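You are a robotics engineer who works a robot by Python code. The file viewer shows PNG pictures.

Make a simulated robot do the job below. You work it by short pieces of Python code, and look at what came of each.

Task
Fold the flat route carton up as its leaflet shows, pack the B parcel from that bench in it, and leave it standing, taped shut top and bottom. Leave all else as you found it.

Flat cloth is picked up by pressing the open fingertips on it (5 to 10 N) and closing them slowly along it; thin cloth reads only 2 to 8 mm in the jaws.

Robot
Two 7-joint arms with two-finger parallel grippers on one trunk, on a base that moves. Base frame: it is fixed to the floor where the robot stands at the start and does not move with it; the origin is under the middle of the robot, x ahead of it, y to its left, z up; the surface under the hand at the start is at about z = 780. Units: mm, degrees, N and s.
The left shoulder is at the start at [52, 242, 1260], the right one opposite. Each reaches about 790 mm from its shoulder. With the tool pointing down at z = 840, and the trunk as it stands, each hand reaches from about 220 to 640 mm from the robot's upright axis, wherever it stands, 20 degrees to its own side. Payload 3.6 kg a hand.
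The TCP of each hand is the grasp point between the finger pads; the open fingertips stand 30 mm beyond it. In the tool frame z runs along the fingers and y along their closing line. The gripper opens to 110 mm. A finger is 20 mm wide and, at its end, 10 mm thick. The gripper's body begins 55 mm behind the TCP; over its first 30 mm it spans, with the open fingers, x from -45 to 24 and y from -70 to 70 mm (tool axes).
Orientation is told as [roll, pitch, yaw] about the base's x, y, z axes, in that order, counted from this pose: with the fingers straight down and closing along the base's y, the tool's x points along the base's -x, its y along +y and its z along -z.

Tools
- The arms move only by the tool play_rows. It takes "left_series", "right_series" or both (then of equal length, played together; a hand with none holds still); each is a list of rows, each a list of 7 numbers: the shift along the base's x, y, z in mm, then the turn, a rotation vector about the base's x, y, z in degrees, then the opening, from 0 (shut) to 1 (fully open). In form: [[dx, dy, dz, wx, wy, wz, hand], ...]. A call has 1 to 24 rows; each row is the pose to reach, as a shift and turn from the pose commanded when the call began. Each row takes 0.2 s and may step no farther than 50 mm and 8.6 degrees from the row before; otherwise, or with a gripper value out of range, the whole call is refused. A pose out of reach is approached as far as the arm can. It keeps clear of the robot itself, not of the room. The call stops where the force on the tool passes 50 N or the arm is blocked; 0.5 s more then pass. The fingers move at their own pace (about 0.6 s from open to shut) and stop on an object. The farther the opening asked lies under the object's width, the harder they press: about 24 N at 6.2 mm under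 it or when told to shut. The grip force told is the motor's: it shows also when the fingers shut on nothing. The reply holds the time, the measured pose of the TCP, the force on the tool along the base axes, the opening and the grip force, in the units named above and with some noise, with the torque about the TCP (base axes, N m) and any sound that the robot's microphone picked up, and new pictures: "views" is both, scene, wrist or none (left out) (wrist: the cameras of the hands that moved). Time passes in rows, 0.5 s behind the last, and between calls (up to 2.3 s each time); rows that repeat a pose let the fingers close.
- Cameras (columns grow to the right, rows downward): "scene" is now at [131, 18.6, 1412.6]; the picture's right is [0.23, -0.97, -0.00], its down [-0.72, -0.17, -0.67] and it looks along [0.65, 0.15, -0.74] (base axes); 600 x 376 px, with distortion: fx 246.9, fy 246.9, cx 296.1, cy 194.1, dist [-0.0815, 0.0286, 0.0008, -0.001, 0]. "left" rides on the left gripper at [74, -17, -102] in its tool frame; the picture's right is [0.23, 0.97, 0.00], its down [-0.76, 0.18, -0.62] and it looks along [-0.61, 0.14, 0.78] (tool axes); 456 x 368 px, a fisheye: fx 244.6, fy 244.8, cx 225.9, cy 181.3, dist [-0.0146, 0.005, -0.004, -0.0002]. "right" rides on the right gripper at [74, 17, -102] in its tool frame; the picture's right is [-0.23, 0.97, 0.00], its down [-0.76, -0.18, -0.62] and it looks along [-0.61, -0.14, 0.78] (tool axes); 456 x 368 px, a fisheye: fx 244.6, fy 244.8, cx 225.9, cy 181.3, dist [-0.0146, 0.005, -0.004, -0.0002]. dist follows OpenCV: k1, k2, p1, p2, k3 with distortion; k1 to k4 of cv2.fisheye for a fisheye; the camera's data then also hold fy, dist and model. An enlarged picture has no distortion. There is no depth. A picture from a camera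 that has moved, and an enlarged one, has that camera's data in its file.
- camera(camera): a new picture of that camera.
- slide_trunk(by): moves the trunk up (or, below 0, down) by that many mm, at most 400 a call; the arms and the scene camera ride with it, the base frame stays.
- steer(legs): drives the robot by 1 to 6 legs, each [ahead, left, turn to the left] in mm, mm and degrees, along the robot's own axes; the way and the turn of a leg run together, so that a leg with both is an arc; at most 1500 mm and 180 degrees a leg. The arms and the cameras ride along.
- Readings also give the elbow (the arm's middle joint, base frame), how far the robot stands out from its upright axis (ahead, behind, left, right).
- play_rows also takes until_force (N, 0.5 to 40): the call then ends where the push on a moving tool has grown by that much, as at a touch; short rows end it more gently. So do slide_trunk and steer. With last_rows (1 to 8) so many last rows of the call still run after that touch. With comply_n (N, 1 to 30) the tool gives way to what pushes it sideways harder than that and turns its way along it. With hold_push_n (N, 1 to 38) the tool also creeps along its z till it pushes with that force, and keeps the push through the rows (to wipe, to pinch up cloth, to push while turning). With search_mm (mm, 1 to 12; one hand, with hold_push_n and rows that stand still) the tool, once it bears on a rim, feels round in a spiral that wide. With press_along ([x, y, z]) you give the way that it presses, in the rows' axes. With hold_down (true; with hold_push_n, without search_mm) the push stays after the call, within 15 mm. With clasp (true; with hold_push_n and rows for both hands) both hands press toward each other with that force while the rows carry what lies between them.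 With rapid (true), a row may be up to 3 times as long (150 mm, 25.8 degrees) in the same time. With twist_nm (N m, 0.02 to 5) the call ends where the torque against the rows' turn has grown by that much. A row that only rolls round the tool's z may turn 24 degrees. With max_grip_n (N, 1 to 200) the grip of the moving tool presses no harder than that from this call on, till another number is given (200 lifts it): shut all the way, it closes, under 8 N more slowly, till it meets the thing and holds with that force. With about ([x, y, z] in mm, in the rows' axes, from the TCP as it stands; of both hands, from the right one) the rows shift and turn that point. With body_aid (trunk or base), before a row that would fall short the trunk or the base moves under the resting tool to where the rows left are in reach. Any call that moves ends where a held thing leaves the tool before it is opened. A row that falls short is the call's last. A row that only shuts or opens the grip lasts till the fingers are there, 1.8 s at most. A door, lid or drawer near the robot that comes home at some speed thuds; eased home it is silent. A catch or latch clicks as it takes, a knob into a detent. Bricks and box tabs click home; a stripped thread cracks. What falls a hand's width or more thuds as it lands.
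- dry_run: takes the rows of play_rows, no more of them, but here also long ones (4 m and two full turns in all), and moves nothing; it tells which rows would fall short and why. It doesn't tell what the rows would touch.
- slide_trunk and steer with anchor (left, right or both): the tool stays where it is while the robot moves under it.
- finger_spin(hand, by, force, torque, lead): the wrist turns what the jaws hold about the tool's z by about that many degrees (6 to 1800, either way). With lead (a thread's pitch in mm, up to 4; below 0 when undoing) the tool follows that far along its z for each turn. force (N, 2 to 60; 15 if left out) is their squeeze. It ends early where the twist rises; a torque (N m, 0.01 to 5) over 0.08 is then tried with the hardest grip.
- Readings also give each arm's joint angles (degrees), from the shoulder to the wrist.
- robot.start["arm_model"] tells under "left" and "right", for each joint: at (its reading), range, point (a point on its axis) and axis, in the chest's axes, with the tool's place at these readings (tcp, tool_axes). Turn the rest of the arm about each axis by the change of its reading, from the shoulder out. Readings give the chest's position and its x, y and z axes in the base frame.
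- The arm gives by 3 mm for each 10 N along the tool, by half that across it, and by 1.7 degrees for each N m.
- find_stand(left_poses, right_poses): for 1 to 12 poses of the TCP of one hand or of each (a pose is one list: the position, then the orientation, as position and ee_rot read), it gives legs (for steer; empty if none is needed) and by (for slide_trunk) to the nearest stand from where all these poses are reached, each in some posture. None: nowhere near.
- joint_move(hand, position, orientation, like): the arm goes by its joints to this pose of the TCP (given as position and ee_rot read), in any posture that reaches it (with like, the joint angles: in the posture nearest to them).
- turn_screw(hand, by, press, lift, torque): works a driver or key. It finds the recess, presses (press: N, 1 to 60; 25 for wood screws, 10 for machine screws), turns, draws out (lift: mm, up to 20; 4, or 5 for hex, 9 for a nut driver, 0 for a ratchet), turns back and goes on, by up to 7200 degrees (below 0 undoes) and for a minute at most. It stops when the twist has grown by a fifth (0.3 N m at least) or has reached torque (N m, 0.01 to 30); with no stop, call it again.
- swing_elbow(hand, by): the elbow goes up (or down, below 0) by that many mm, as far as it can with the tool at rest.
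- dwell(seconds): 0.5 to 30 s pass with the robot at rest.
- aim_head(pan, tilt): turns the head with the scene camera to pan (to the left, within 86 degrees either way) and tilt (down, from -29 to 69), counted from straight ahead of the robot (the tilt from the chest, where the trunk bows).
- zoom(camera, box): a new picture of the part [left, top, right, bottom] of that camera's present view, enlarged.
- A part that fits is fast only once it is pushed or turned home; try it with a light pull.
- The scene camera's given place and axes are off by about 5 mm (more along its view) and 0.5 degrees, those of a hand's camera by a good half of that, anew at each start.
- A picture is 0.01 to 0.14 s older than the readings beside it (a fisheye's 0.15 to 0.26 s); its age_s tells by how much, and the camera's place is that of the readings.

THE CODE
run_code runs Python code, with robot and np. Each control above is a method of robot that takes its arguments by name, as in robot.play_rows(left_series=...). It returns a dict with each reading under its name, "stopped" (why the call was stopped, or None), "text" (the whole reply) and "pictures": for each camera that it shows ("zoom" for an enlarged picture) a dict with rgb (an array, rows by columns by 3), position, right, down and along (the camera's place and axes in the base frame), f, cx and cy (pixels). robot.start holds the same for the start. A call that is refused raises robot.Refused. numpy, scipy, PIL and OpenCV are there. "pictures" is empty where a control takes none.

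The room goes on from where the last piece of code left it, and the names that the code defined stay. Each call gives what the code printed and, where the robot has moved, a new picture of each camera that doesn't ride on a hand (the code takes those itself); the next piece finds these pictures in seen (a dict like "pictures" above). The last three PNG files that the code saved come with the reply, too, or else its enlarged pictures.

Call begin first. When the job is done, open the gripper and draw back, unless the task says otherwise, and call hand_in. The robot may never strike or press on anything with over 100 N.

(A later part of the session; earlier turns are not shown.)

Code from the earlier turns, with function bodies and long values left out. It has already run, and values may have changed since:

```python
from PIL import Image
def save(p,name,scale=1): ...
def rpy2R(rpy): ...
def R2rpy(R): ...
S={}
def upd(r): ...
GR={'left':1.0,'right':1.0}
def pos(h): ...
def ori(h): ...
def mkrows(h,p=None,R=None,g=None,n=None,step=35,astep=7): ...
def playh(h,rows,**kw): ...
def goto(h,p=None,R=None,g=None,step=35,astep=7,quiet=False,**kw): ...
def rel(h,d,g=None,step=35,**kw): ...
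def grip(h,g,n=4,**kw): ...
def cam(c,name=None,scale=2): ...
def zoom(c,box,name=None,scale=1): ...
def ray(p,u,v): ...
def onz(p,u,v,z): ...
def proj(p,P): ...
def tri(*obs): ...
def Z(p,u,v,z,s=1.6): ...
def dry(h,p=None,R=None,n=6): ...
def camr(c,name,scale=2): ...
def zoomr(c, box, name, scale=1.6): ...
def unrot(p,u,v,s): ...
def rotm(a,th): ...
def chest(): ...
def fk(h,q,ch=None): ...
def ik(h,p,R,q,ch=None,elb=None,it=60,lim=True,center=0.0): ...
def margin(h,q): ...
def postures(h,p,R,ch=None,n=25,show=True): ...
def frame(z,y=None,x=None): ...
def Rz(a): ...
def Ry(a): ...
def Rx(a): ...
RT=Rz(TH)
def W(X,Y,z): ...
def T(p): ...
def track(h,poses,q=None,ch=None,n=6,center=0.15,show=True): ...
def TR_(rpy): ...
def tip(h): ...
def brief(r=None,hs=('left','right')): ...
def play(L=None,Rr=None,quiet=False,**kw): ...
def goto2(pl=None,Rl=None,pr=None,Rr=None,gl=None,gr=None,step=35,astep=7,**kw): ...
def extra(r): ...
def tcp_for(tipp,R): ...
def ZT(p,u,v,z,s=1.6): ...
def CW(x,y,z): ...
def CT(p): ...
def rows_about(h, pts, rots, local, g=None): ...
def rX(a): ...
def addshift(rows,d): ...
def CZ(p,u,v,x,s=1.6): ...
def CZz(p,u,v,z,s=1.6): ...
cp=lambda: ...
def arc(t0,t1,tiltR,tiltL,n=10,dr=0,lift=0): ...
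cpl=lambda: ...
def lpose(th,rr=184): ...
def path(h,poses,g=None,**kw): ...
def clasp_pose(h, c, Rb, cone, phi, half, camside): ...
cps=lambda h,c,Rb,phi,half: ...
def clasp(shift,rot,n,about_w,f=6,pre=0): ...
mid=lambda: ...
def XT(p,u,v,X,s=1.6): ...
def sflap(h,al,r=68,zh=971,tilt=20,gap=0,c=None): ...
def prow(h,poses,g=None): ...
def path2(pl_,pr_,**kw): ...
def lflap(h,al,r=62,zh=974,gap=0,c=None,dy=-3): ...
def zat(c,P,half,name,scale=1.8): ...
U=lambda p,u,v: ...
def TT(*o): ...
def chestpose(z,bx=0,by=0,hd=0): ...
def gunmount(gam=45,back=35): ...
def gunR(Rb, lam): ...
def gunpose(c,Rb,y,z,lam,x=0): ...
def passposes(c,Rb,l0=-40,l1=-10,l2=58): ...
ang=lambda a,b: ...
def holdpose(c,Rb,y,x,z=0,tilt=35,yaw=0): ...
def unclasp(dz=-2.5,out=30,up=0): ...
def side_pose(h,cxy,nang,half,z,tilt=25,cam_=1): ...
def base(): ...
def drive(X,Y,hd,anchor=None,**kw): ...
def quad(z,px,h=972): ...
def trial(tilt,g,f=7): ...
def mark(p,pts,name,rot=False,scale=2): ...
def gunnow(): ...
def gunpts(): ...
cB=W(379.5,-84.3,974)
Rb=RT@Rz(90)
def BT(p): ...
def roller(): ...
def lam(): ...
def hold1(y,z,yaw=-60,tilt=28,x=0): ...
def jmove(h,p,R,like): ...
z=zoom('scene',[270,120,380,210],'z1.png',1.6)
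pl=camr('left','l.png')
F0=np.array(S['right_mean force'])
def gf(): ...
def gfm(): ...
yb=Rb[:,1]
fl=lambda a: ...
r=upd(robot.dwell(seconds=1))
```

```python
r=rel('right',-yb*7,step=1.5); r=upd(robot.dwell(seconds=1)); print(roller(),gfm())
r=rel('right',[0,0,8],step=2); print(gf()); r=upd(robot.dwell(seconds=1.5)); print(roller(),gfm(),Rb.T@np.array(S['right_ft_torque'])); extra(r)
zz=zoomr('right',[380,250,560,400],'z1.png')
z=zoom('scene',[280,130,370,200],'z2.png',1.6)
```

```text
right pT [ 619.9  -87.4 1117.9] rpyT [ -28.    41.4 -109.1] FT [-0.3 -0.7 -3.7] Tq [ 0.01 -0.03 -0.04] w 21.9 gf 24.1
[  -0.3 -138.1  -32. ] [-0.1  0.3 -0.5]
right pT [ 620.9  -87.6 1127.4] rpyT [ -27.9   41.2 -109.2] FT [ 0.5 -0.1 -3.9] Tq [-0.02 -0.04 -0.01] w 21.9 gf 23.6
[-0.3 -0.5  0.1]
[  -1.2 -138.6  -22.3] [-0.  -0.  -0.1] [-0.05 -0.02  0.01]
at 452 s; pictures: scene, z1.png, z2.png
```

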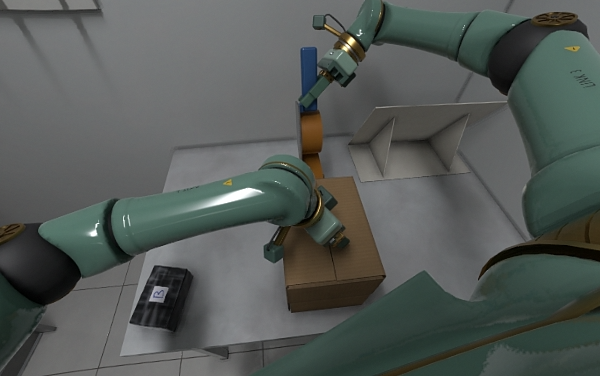

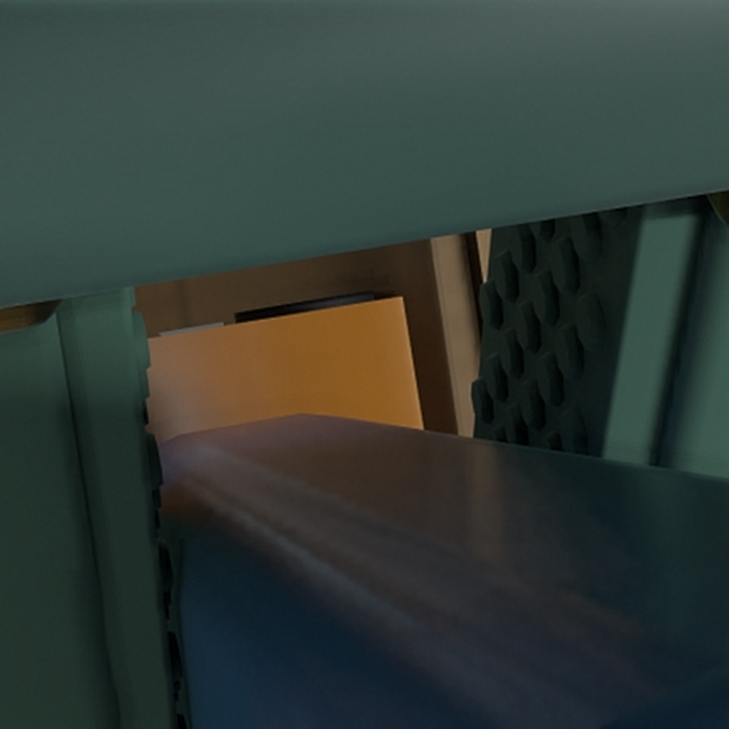

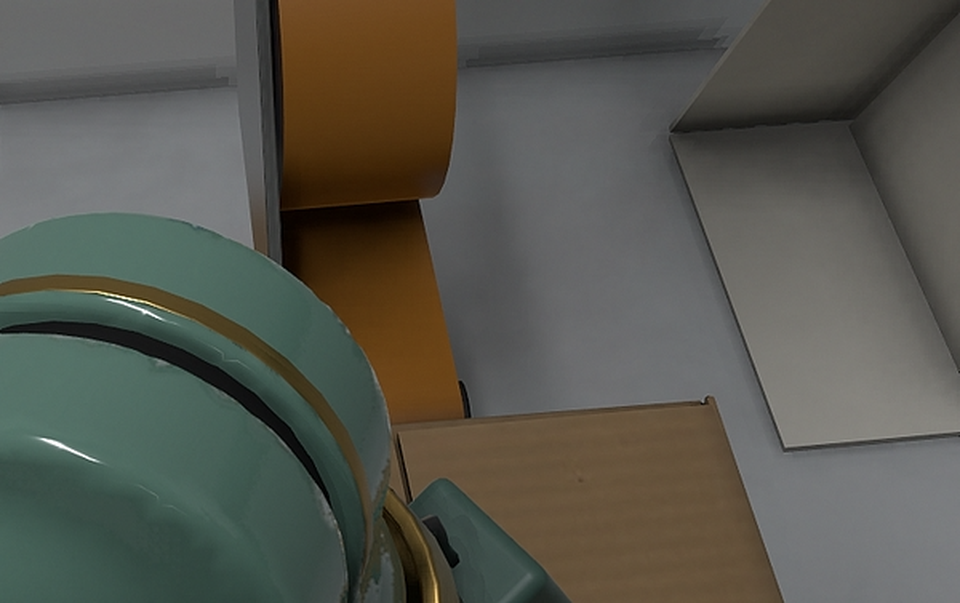

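```python
r=rel('left',[0,0,55],step=8)
Rlk=RT@frame([0.35,-0.75,-0.55],x=[0.93,0.3,0.2]); Plk=W(490,210,1120)+Rlk[:,2]*190
print(T(Plk))
q=track('left',[(W(400,120,1100),TR_([0,-25,-100])),(Plk,Rlk)])
```

```text
left pT [ 362.4  -76.5 1054.8] rpyT [  0.1 -28.2 -59.7] FT [ 0.4 -0.3 -0.1] Tq [-0.03 -0.02  0.  ] w 90.0 gf 0.1
[ 556.92   66.6  1014.84]
[  83.   15.  -75.   90.  129. -102.  -16.] mg 35 err 0.0 elbT [ 213.  401. 1220.] wrT [ 414.  199. 1272.]
[  60.   -4.  -50.   54.  100.  -68. -140.] mg 19 err 0.0 elbT [ 213.  294. 1111.] wrT [ 490.  210. 1120.]
at 454 s; pictures: scene
```

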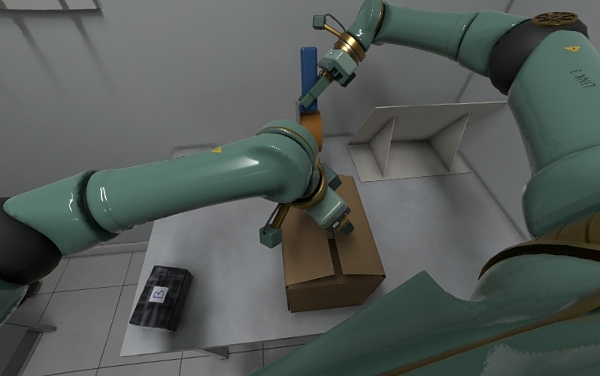

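```python
r=goto('left',W(400,120,1100),TR_([0,-25,-100]),quiet=True)
r=goto('left',Plk,Rlk,g=1.0)
pl=camr('left','l.png')
zz=zat('left',gunnow()[0]+[0,0,-20],40,'z1.png',2)
```

```text
left pT [ 557.1   65.1 1013.7] rpyT [  55.8   10.8 -162.6] FT [ 0.4 -0.2 -0.8] Tq [ 0.    0.   -0.01] w 109.9 gf 0.1
at 459 s; pictures: scene, l.png, z1.png
```

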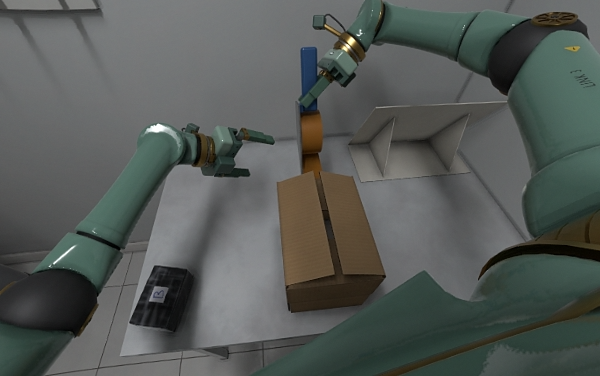

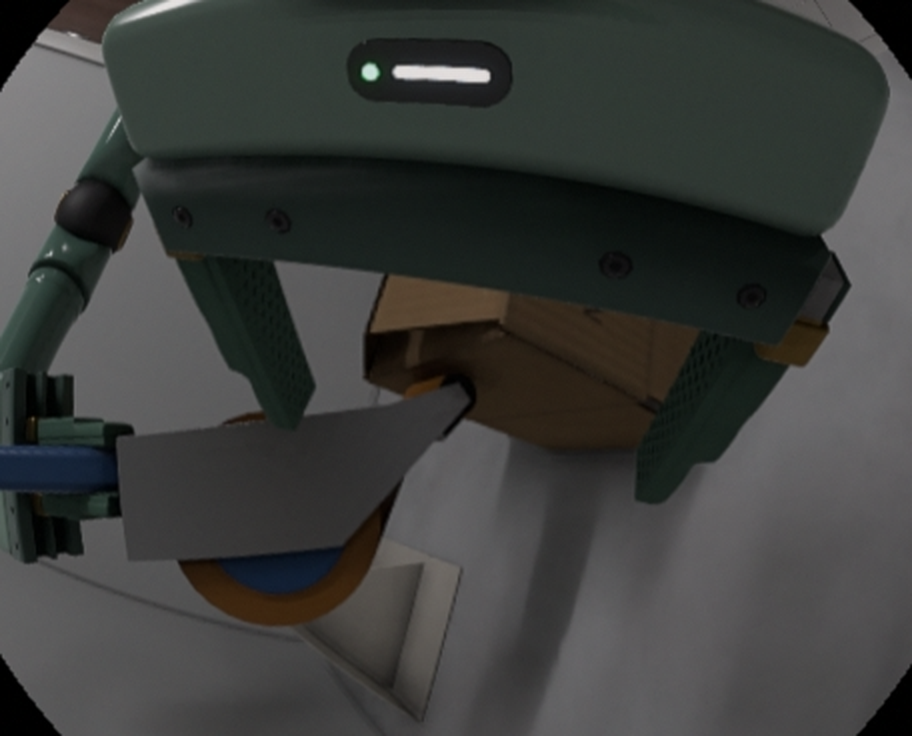

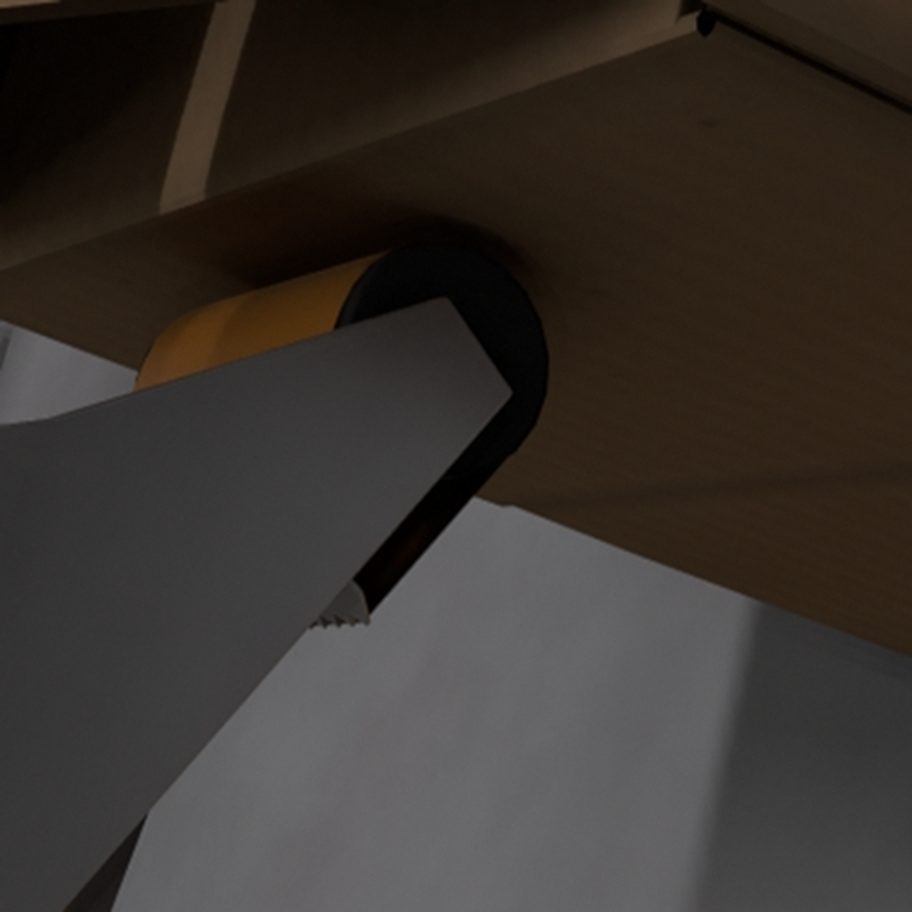

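```python
def holder_on(y=15,f=15):
    r=goto('left',W(400,120,1100),TR_([0,-25,-100]),quiet=True)
    r=goto('left',*hold1(y,65),g=0.82,quiet=True)
    r=goto('left',*hold1(y,2),step=6,until_force=12,quiet=True)
    r=play(L=[[0,0,0,0,0,0,GR['left']]]*10,hold_push_n=f,press_along=[0,0,-1],hold_down=True)
def look_far(name='z1.png'):
    r=rel('left',[0,0,55],step=8,quiet=True)
    r=goto('left',W(400,120,1100),TR_([0,-25,-100]),quiet=True)
    r=goto('left',Plk,Rlk,g=1.0,quiet=True)
    return zat('left',gunnow()[0]+[0,0,-20],40,name,2)
r=rel('right',-yb*6,quiet=True)
holder_on(f=17)
r=goto('right',*gunpose(cB,Rb,-143,-55,-22,x=-0.5),step=10); print(roller(),lam())
r=rel('right',yb*12,step=1.3,until_force=2.5); print(roller(),lam(),gf())
for f in (5,6.5):
    r=play(Rr=[[0,0,0,0,0,0,0]]*14,hold_push_n=f,press_along=fl(yb)); print(roller(),lam(),gf())
    if S['right_grip_width']>22.8: break
```

```text
left pT [ 363.1  -82.4 1004.8] rpyT [  0.1 -28.4 -60.2] FT [ 1.9  0.1 15.7] Tq [-0.14  0.04 -0.11] w 89.5 gf 0.0
right pT [ 628.7  -86.3 1091.6] rpyT [ -29.8   41.  -110.4] FT [-0.5 -0.6 -4. ] Tq [-0.04 -0.05  0.  ] w 21.9 gf 24.0
[   1.  -142.1  -55.6] -21.8
STOPPED: stopped in row 8 (right hand): the force on the tool changed by as much as was asked; the commanded pose now l
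right pT [ 623.7  -85.8 1090.9] rpyT [ -29.    41.1 -110. ] FT [ 0.7 -0.3 -4.6] Tq [-0.04 -0.37 -0.01] w 21.9 gf 23.5
[   1.3 -138.9  -57.4] -21.2 [-0.4 -0.7 -0.6]
right pT [ 621.   -85.7 1091.1] rpyT [ -28.3   41.6 -109.7] FT [ 4.2  0.2 -4.1] Tq [ 0.01 -0.76 -0.06] w 21.9 gf 23.2
[   2.6 -138.3  -58.4] -20.6 [ 0.  -4.3 -0.1]
right pT [ 618.9  -86.4 1091.3] rpyT [ -27.6   41.8 -109.3] FT [ 5.4  0.  -3.9] Tq [ 0.01 -0.98 -0.08] w 22.1 gf 23.8
[   2.1 -138.   -59.2] -20.0 [-0.2 -5.5  0.1]
at 479 s; pictures: scene
```

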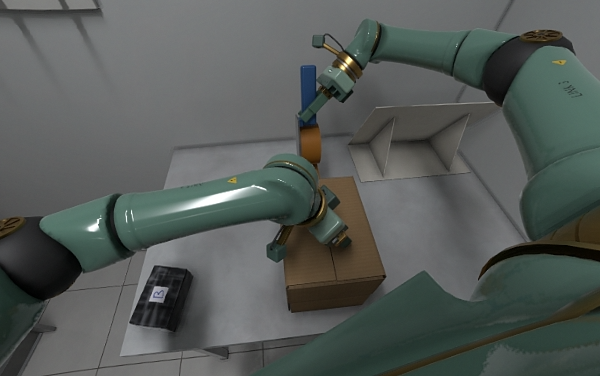

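```python
r=play(Rr=[[0,0,1.5*(i+1),0,0,0,0] for i in range(10)],hold_push_n=6.5,press_along=fl(yb)); print(roller(),lam(),gf())
r=upd(robot.dwell(seconds=1)); print(gfm(),S['right_grip_width']); extra(r)
r=rel('right',-yb*14,step=1.5); r=upd(robot.dwell(seconds=1)); print(roller(),gfm())
r=rel('right',[0,0,8],step=2); print(gf()); r=upd(robot.dwell(seconds=1.5)); print(roller(),gfm()); extra(r)
```

```text
right pT [ 616.9  -86.1 1105.4] rpyT [ -27.4   41.7 -109. ] FT [ 5.2  0.1 -4.6] Tq [-0.04 -1.08 -0.1 ] w 22.3 gf 24.6
  > heard: rip
[   1.6 -136.2  -45.3] -19.9 [-0.1 -5.3 -0.6]
[-0.4 -5.5 -0.7] 22.3
right pT [ 627.5  -86.5 1104.9] rpyT [ -30.    41.  -110.5] FT [-0.8  0.1 -4.4] Tq [-0.05 -0.07  0.01] w 21.9 gf 24.3
[   1.3 -141.2  -41.2] [-0.3  0.3 -0.3]
right pT [ 629.4  -87.1 1113.7] rpyT [ -30.    41.  -110.5] FT [-0.3 -1.  -3.9] Tq [-0.06 -0.05  0.01] w 21.9 gf 23.8
[-1.2  0.2  0.1]
[   0.7 -142.6  -33.4] [-0.3 -0.   0. ]
at 490 s; pictures: scene
```

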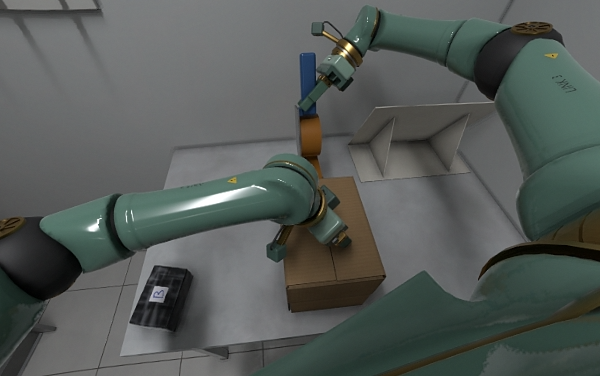

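```python
zz=look_far()
```

```text
at 496 s; pictures: scene, z1.png
```

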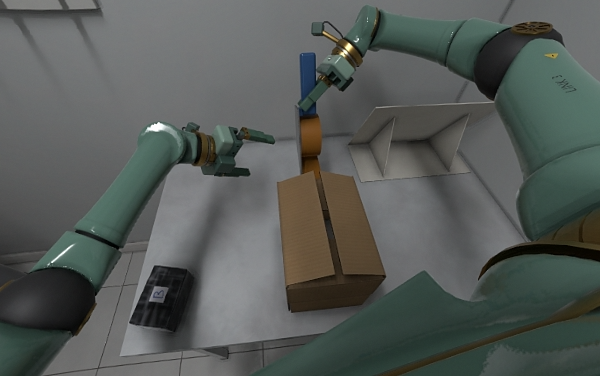

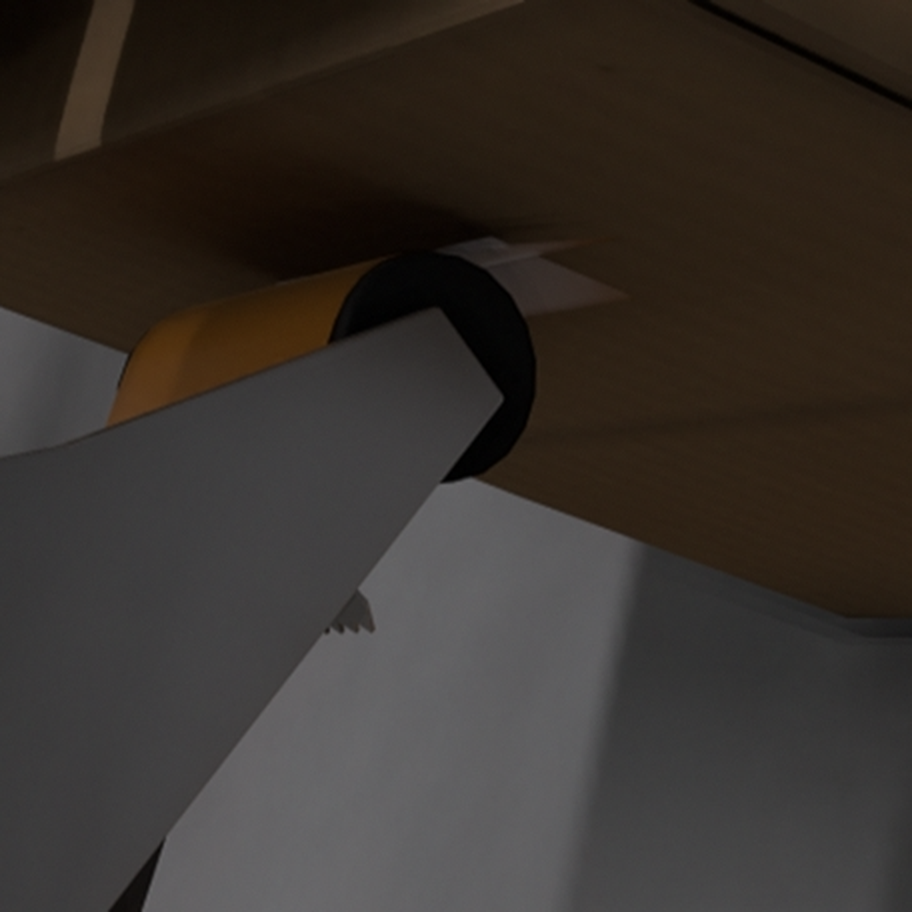

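```python
zz=zat('left',cB+Rb@np.array([15,-126,-48]),22,'z1.png',2)
im=np.asarray(Image.open('z1.png')).astype(float); Image.fromarray(np.clip(im*2.2,0,255).astype(np.uint8)).save('z1.png')
holder_on(f=18)
```

```text
left pT [ 359.8  -79.9 1003.9] rpyT [  0.  -28.6 -60.2] FT [ 1.7  0.7 18.6] Tq [-0.06 -0.05 -0.14] w 89.8 gf 0.1
at 506 s; pictures: scene, z1.png
```

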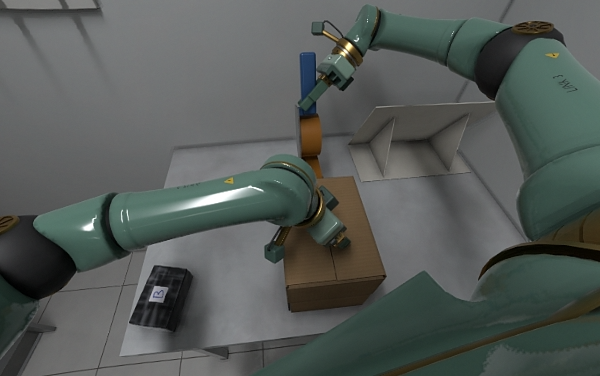

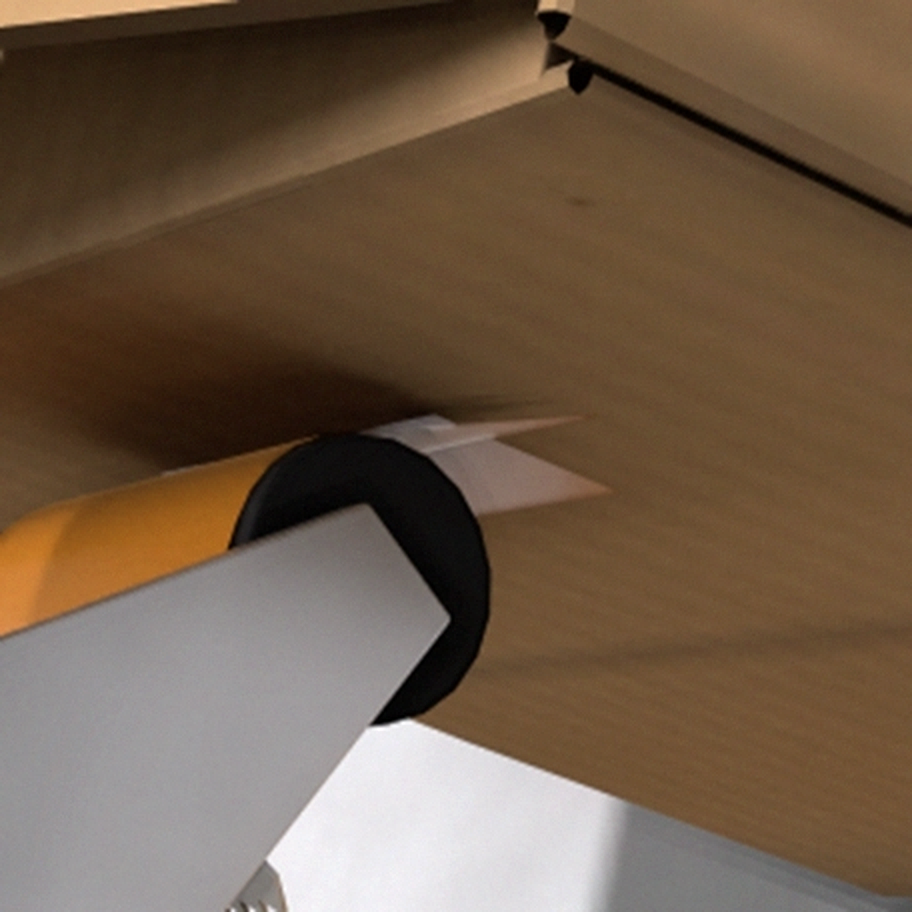

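```python
def groll(d,n,f,pa,dl=0,dyaw=0,pre=0,**kw):
    # shift the roller by d (box frame) with a lean change, pressing f along pa (box frame)
    ab=gunnow()[0]-pos('right'); w=-Rb[:,0]*dl+np.array([0,0,dyaw])
    rows=[[0,0,0,0,0,0,0]]*pre+[[*(Rb@np.array(d,float)*(i+1)/n),*(w*(i+1)/n),0] for i in range(n)]
    if f: kw.update(hold_push_n=f,press_along=fl(Rb@(np.array(pa,float)/np.linalg.norm(pa))))
    r=play(Rr=rows,about=fl(ab),quiet=True,**kw)
    print('roller',roller(),'lam',lam(),'F',gf(),'Tq',np.round(Rb.T@np.array(S['right_ft_torque']),2),'w',S['right_grip_width'],'| L',np.round(Rb.T@np.array(S['left_force']),1))
    return r
r=groll([-0.8,0,-5],3,0,None,dyaw=-1.0)
r=rel('right',yb*12,step=1.3,until_force=2.5,quiet=True)
r=groll([0,0,0],14,6.3,[0,1,0])
r=groll([0,0,-9-roller()[2]],18,6.3,[0,1,0])
```

```text
roller [  -0.3 -144.8  -38.8] lam -21.7 F [-0.   0.6 -0.7] Tq [-0.01  0.   -0.03] w 21.8 | L [ 0.3 -2.8 18.6]
STOPPED: stopped in row 8 (right hand): the force on the tool changed by as much as was asked; the commanded pose now l
right pT [ 621.   -89.  1108.4] rpyT [ -28.6   41.3 -110.7] FT [ 1.2  0.4 -4.2] Tq [-0.05 -0.27  0.01] w 21.8 gf 24.3
roller [   0.8 -138.2  -41.5] lam -20.1 F [-0.6 -5.2  1.1] Tq [-0.9   0.04 -0.05] w 21.8 | L [-0.3 -1.7 18.2]
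  > heard: rip, rip
roller [  -2.  -136.8   -9.9] lam -19.9 F [-0.2 -4.9  0.1] Tq [-1.08  0.02 -0.05] w 22.2 | L [-0.8 -0.1 18.2]
at 516 s; pictures: scene
```

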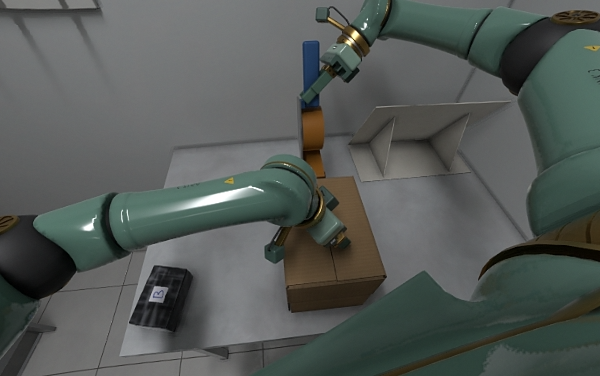

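```python
r=groll([1,0.5,10],8,6.0,[0,1,-0.15])
r=groll([0,3.5,7],7,6.3,[0,0.8,-0.6])
```

```text
roller [   1.7 -134.5    1.9] lam -19.9 F [-1.1 -6.8  2.5] Tq [-1.02  0.02 -0.08] w 22.3 | L [ 0.2  0.1 17.9]
  > heard: rip
roller [   2.4 -126.1   10.6] lam -20.9 F [ 0.3 -4.9  3.5] Tq [-0.51  0.02 -0.03] w 22.3 | L [ 0.1 -1.5 17.8]
at 520 s; pictures: scene
```

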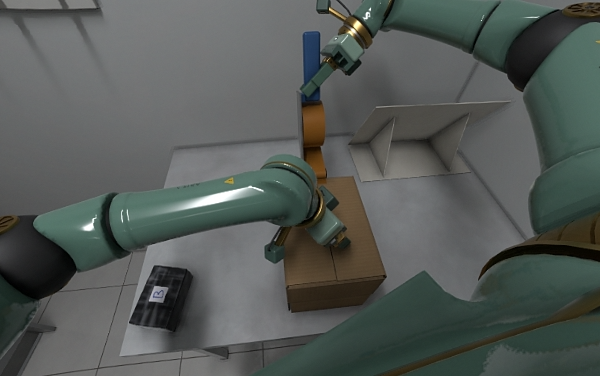

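```python
r=groll([-1,6,2],7,7.5,[0,0.3,-1])
r=groll([-1,-80-roller()[1],0],16,9,[0,0,-1],dl=5)
pl=camr('left','l.png')
zz=zoomr('left',[100,250,500,520],'z1.png')
```

```text
roller [   1.3 -111.2   11.4] lam -22.8 F [-0.9 -0.6  5.7] Tq [ 0.49 -0.13 -0.03] w 21.8 | L [ 0.5 -2.5 18. ]
  > heard: rip, rip
roller [ -0.2 -78.6  12.8] lam -18.5 F [ 0.6 -0.7 11.2] Tq [ 0.89 -0.13 -0.05] w 22.0 | L [-0.8 -2.7 16.8]
at 526 s; pictures: scene, l.png, z1.png
```

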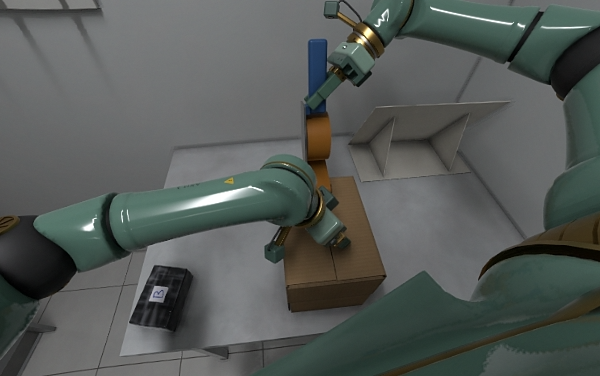

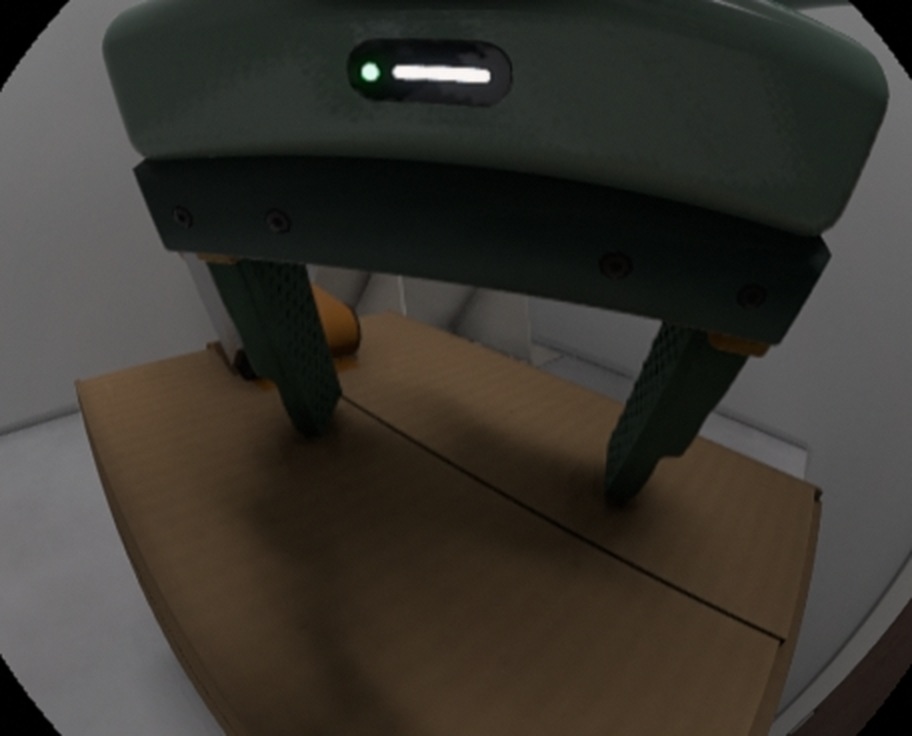

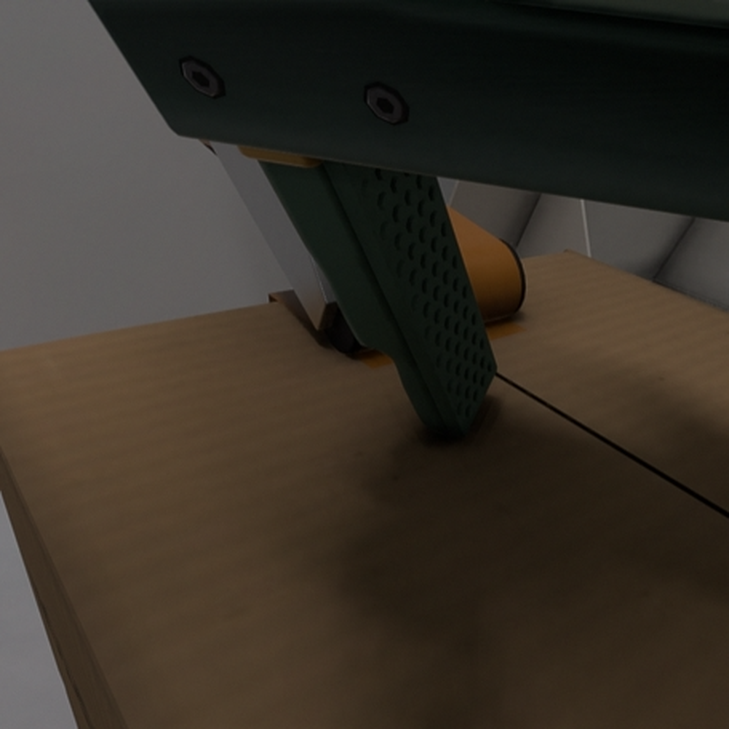

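```python
r=groll([0,6,0],14,9,[0,0,-1],dl=16)
r=rel('left',Rb@np.array([5,8,30]),step=6); print(gf())
r=goto('left',W(400,120,1080),TR_([0,-25,-100]),quiet=True)
r=goto('left',Plk+[0,0,0],Rlk,g=1.0,quiet=True); print(gf())
zz=zat('left',cB+Rb@np.array([0,-120,-15]),48,'z1.png',2)
im=np.asarray(Image.open('z1.png')).astype(float); Image.fromarray(np.clip(im*1.7,0,255).astype(np.uint8)).save('z1.png')
z=zoom('scene',[270,140,390,240],'z2.png',1.6)
```

```text
roller [  0.9 -75.5  11.6] lam -1.9 F [ 0.3  0.5 11.7] Tq [ 0.56 -0.19 -0.02] w 21.9 | L [ 0.3 -2.3 18.8]
left pT [ 352.9  -73.8 1027.6] rpyT [  0.  -27.9 -59.9] FT [-0.4  1.5 -0.5] Tq [-0.06  0.03 -0.01] w 89.9 gf 0.1
[-0.   1.7 12.3]
[ 0.5  0.  12.2]
at 536 s; pictures: scene, z1.png, z2.png
```

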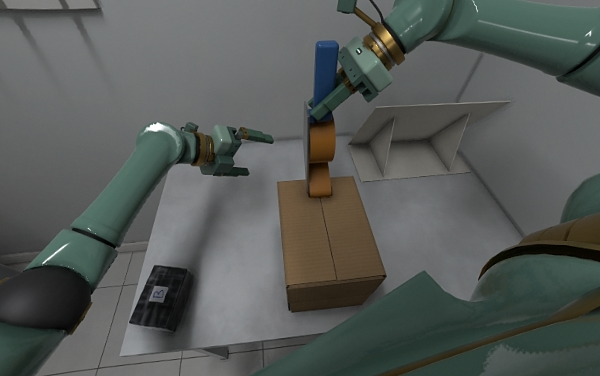

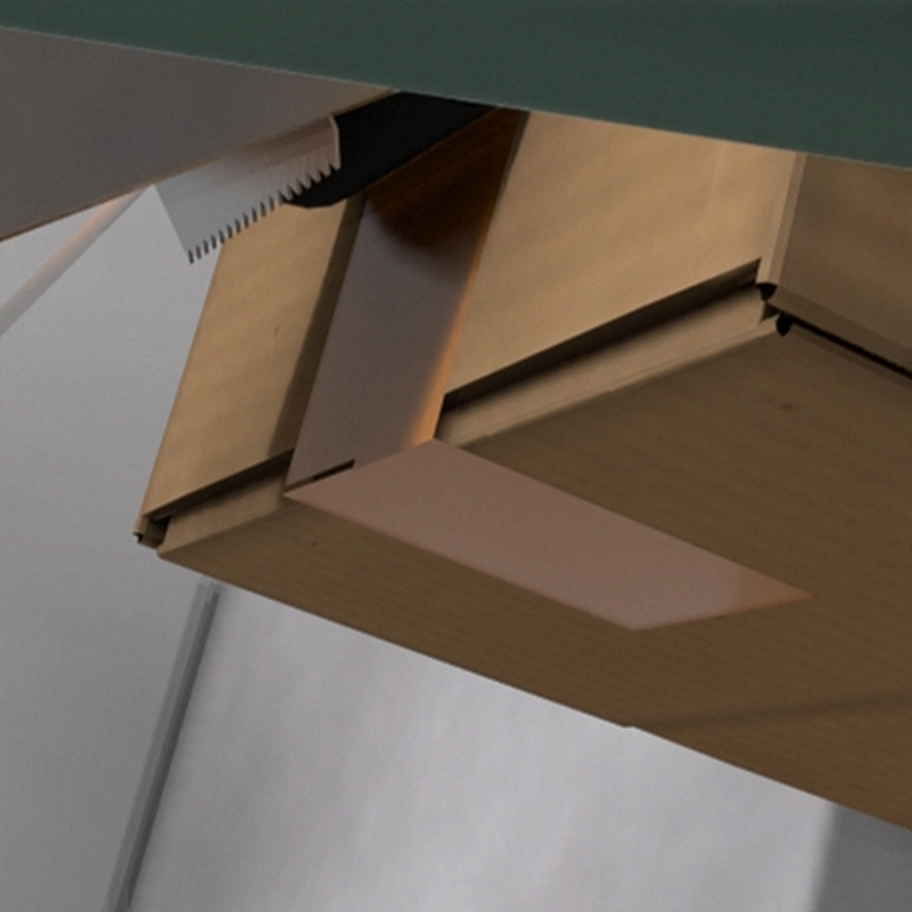

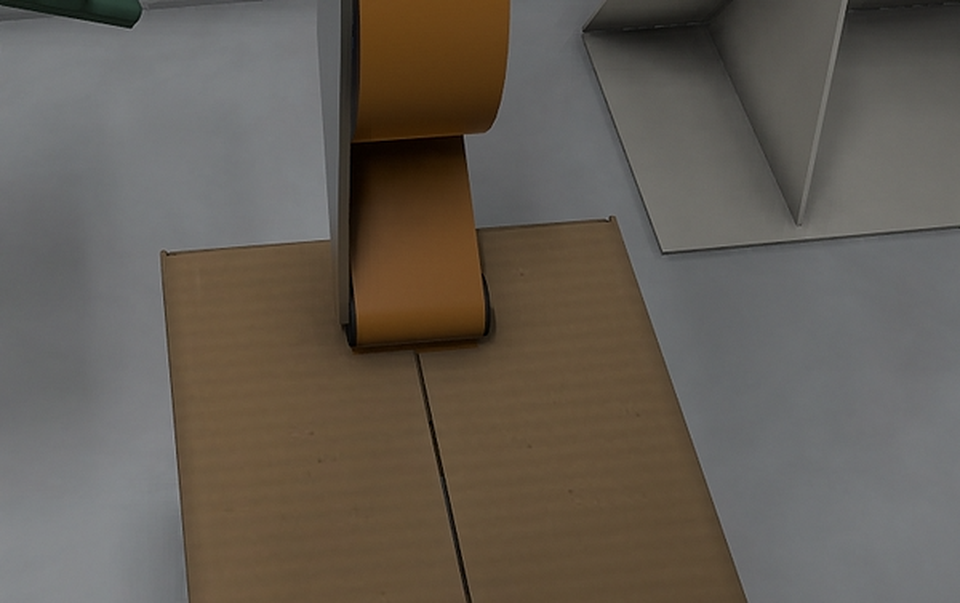

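```python
r=goto('left',W(400,250,1080),TR_([0,-25,-100]),quiet=True)
ab=gunnow()[0]-pos('right')
r=play(Rr=[[0,0,0,*(-yb*0.2*(i+1)),0] for i in range(4)]+[[0,0,0,*(-yb*0.8),0]]*3,about=fl(ab),hold_push_n=6,press_along=[0,0,-1],quiet=True); print(roller(),gf(),Rb.T@np.array(S['right_ft_torque']))
r=groll([-1,-15-roller()[1],0],18,6,[0,0,-1],dl=0)
print(S['right_joint angles'],T(S['right_elbow']),T(pos('right')-190*ori('right')[:,2]))
z=zoom('scene',[260,140,400,280],'z2.png',1.6)
```

```text
[  1.5 -75.9  11.9] [-0.2  0.6  5.5] [ 0.4  -0.01 -0.02]
  > heard: rip, rip, rip
roller [ -2.4 -15.8  11.5] lam -1.4 F [ 0.  -0.3  7.2] Tq [0.24 0.08 0.04] w 21.8 | L [ 0.7 -0.4  0.5]
[107.3, 85.4, -93.5, 128.7, -78.8, 65.1, -47.1] [ 289.08 -479.16 1279.3 ] [ 436.95 -231.31 1316.74]
at 544 s; pictures: scene, z2.png
```

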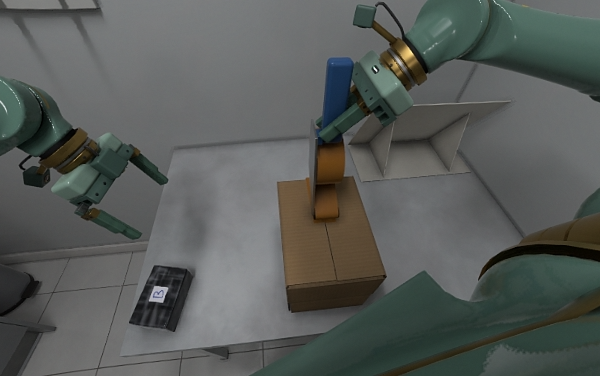

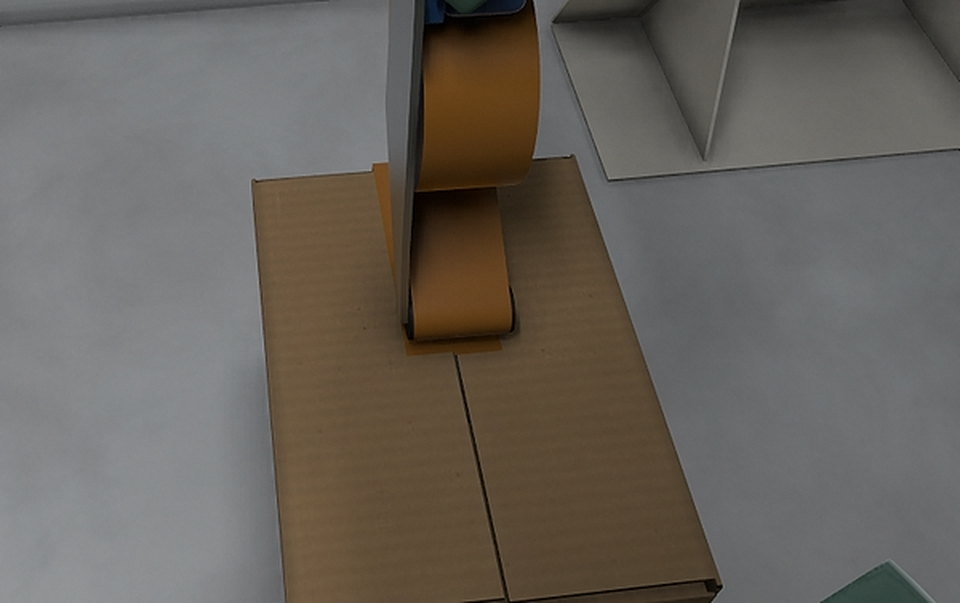

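```python
r=groll([1,0,1.5],3,0,None)
r=goto('left',W(400,300,1080),TR_([0,-25,-70]),quiet=True)
r=drive(-150,0,0,anchor='right'); print(roller(),lam(),gf(),S['right_joint angles'],T(S['right_elbow']))
r=upd(robot.aim_head(pan=-10,tilt=48))
z=zoom('scene',[240,110,400,290],'z2.png',1.6)
```

```text
roller [ -1.7 -15.3  11.5] lam -1.5 F [ 0.1 -0.1  3. ] Tq [ 0.24  0.1  -0.01] w 21.8 | L [ 0.4  0.6 -0.4]
left pT [ 342.3  132.5 1081.9] rpyT [  0.1 -25.  -91.6] FT [0.5 0.3 0. ] Tq [-0.01 -0.01  0.05] w 110.0 gf 0.1
right pT [ 440.6  -90.5 1185.2] rpyT [ -2.4  46.1 -92.4] FT [-0.4  0.7 -1.6] Tq [-0.03  0.22  0.01] w 21.8 gf 24.2
base [-145.79    0.08   -0.1 ] [643.0, 289.0, 499.0, 435.0]
[  1.3 -21.   11.7] -1.4 [0.6 0.4 2.4] [101.0, 29.1, -92.6, 64.2, -68.4, 80.9, -83.7] [ 186.   -367.31 1301.3 ]
at 551 s; pictures: scene, z2.png
```

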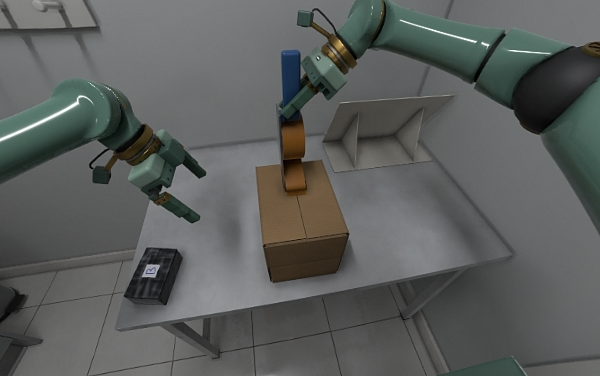

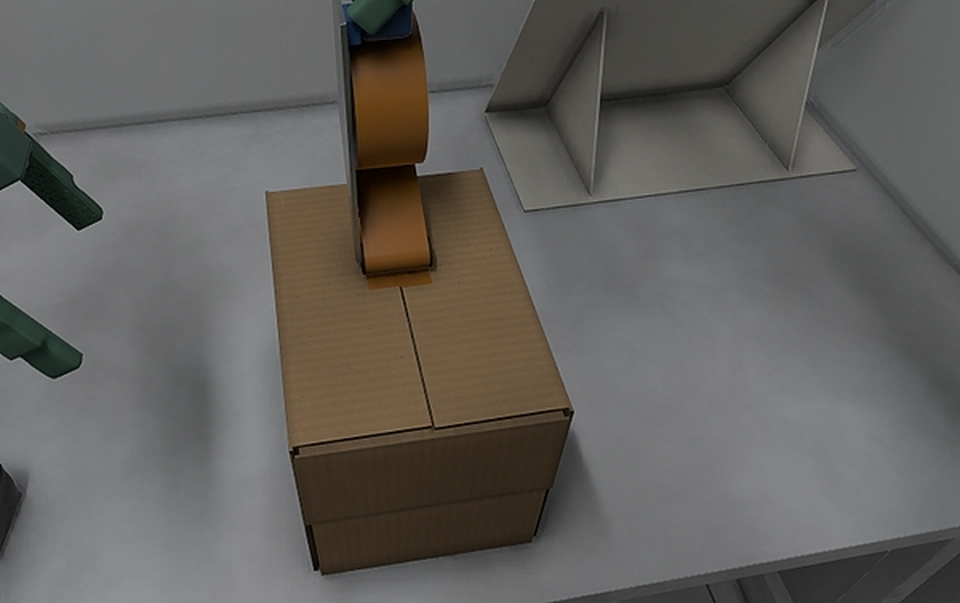

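```python
q4=quad(z,[(266,192),(483,169),(573,410),(290,451)])
r=groll([-0.5,0,0],5,7,[0,0,-1])
r=groll([-0.5,80-roller()[1],0],24,7,[0,0,-1],dl=22)
print(S['right_joint angles'],T(S['right_elbow']),T(pos('right')-190*ori('right')[:,2]))
z=zoom('scene',[240,110,400,290],'z2.png',1.6)
```

```text
[array([503.4,   7.6, 972. ]), array([ 500.8, -178.6,  972. ]), array([ 252.5, -177.8,  972. ]), array([254.1,   8.5, 972. ])]
long -0.2 short 89.35 skew -0.45 centre [377.7  -85.08 972.  ]
  > heard: rip
roller [  3.2 -18.9  12.4] lam -1.9 F [ 0.2 -1.2  7.3] Tq [0.21 0.03 0.02] w 21.8 | L [-0.5 -0.2  0.3]
  > heard: rip, rip, rip, rip, rip
roller [-0.8 78.9 12. ] lam 20.6 F [ 0.5 -0.1  4.5] Tq [-0.03  0.09  0.01] w 22.0 | L [-0.2 -0.1  0.2]
[104.4, 57.9, -93.2, 128.4, -94.9, 47.7, -40.2] [  91.77 -492.64 1299.8 ] [ 215.45 -229.42 1308.94]
at 558 s; pictures: scene, z2.png
```

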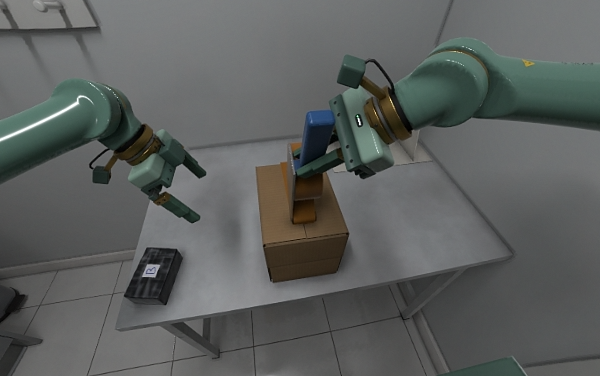

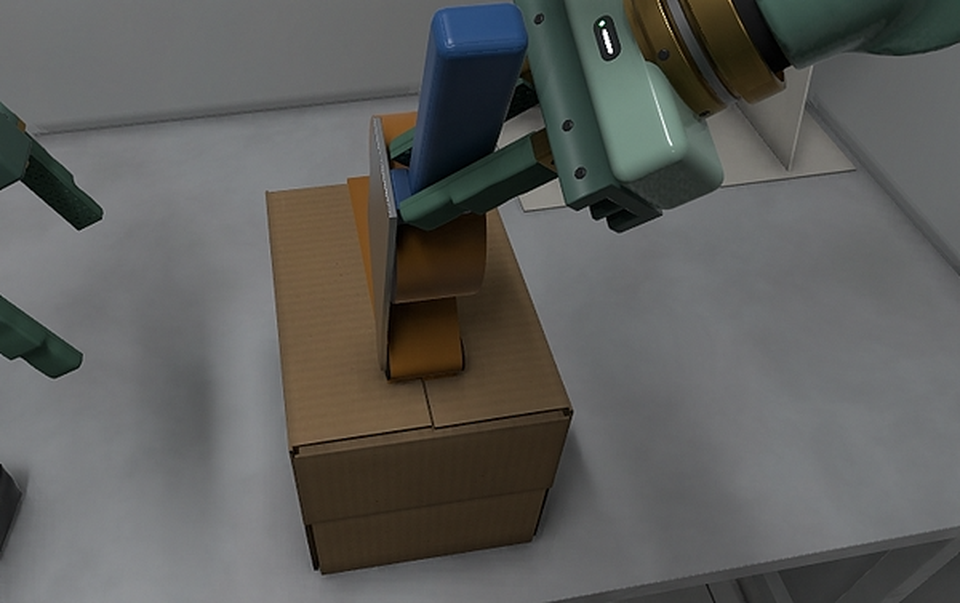

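```python
r=goto('left',W(300,170,1080),TR_([0,-25,-70]),quiet=True)
r=drive(-320,0,-15,anchor='both'); print(roller(),lam(),gf(),S['right_joint angles'],T(S['right_elbow']))
r=upd(robot.aim_head(pan=5,tilt=45))
def hold2(y,z,x=62,tilt=28,lean=22):
    # both fingertips side by side on the left flap, hand leaning left and toward the robot
    zt=Rb@np.array([-np.sin(np.radians(tilt)),0,-np.cos(np.radians(tilt))])
    R=frame(zt,x=Rb[:,0])
    return cB+Rb@np.array([x-10*np.cos(np.radians(tilt)),y,z+10*np.sin(np.radians(tilt))])-R[:,2]*30,R
q=track('left',[hold2(50,50,x=70),hold2(50,0,x=70)])
q=track('right',[gunpose(cB,Rb,120,12,45),gunpose(cB,Rb,139,-5,62),gunpose(cB,Rb,139,-55,62),gunpose(cB,Rb,139,-55,25)])
```

```text
left pT [ 302.2  167.2 1082. ] rpyT [ -0.1 -25.1 -69.8] FT [-0.2  0.   0.1] Tq [-0.01 -0.03  0.  ] w 110.0 gf 0.1
right pT [ 265.3  -92.7 1186. ] rpyT [ 28.3  42.9 -70.4] FT [-0.7 -0.5  2.7] Tq [-0.1   0.03 -0.03] w 22.0 gf 24.3
base [-314.31   -2.29  -15.  ] [644.0, 326.0, 557.0, 344.0]
[-0.2 76.6 12. ] 20.5 [-0.7  0.7  6.7] [96.8, 11.5, -85.9, 59.0, -74.6, 67.3, -93.1] [ -41.1  -358.95 1283.7 ]
[ 77.  24. -61.  56. 114. -95. -21.] mg 47 err 0.0 elbT [  96.  248. 1195.] wrT [ 330.   80. 1223.]
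[ 69.  21. -52.  53. 105. -95. -25.] mg 44 err 0.0 elbT [  85.  235. 1159.] wrT [ 330.   80. 1173.]
[  91.   35.  -90.  113. -117.   35.  -46.] mg 31 err 0.0 elbT [-107. -465. 1256.] wrT [  48. -221. 1249.]
[  49.   38.  -65.  128. -156.   45.  -58.] mg 8 err 0.0 elbT [-187. -460. 1093.] wrT [ -39. -221. 1158.]
[  29.   30.  -50.  123. -151.   48.  -82.] mg 13 err 0.0 elbT [-237. -414. 1024.] wrT [ -39. -221. 1108.]
[  75.   22.  -69.   90. -108.   66.  -75.] mg 45 err 0.0 elbT [ -80. -411. 1182.] wrT [ 131. -221. 1238.]
at 565 s; pictures: scene
```

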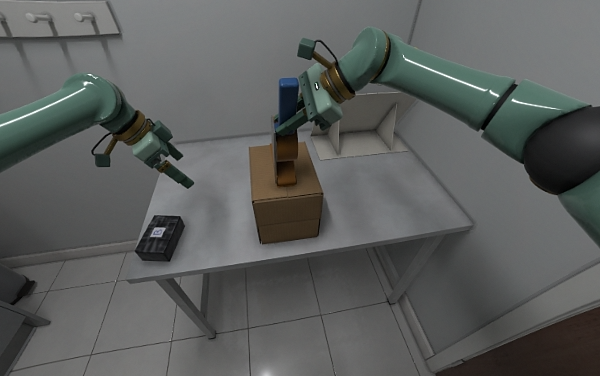

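```python
r=goto('left',*hold2(45,45,x=68),g=1.0,quiet=True)
r=goto('left',*hold2(45,-3,x=68),step=3,until_force=5)
r=play(L=[[0,0,0,0,0,0,1.0]]*12,hold_push_n=21,press_along=[0,0,-1],hold_down=True); print(BT(tip('left')),gf())
pl=camr('left','l.png')
z=zoom('scene',[220,120,360,260],'z2.png',1.6)
```

```text
STOPPED: stopped in row 17 (left hand): the force on the tool changed by as much as was asked; the commanded pose now l
left pT [ 333.2  -10.7 1004.6] rpyT [ -0.1 -27.9 -89.8] FT [-0.2 -0.5  0. ] Tq [-0.   -0.03  0.02] w 110.0 gf 0.1
left pT [ 332.7  -10.6 1004.8] rpyT [  0.1 -28.7 -90. ] FT [-2.2 -0.  21.1] Tq [-0.11  0.19  0.25] w 110.0 gf 0.1
[59.3  46.73  4.49] [-0.1 -0.3  1.1]
at 573 s; pictures: scene, l.png, z2.png
```

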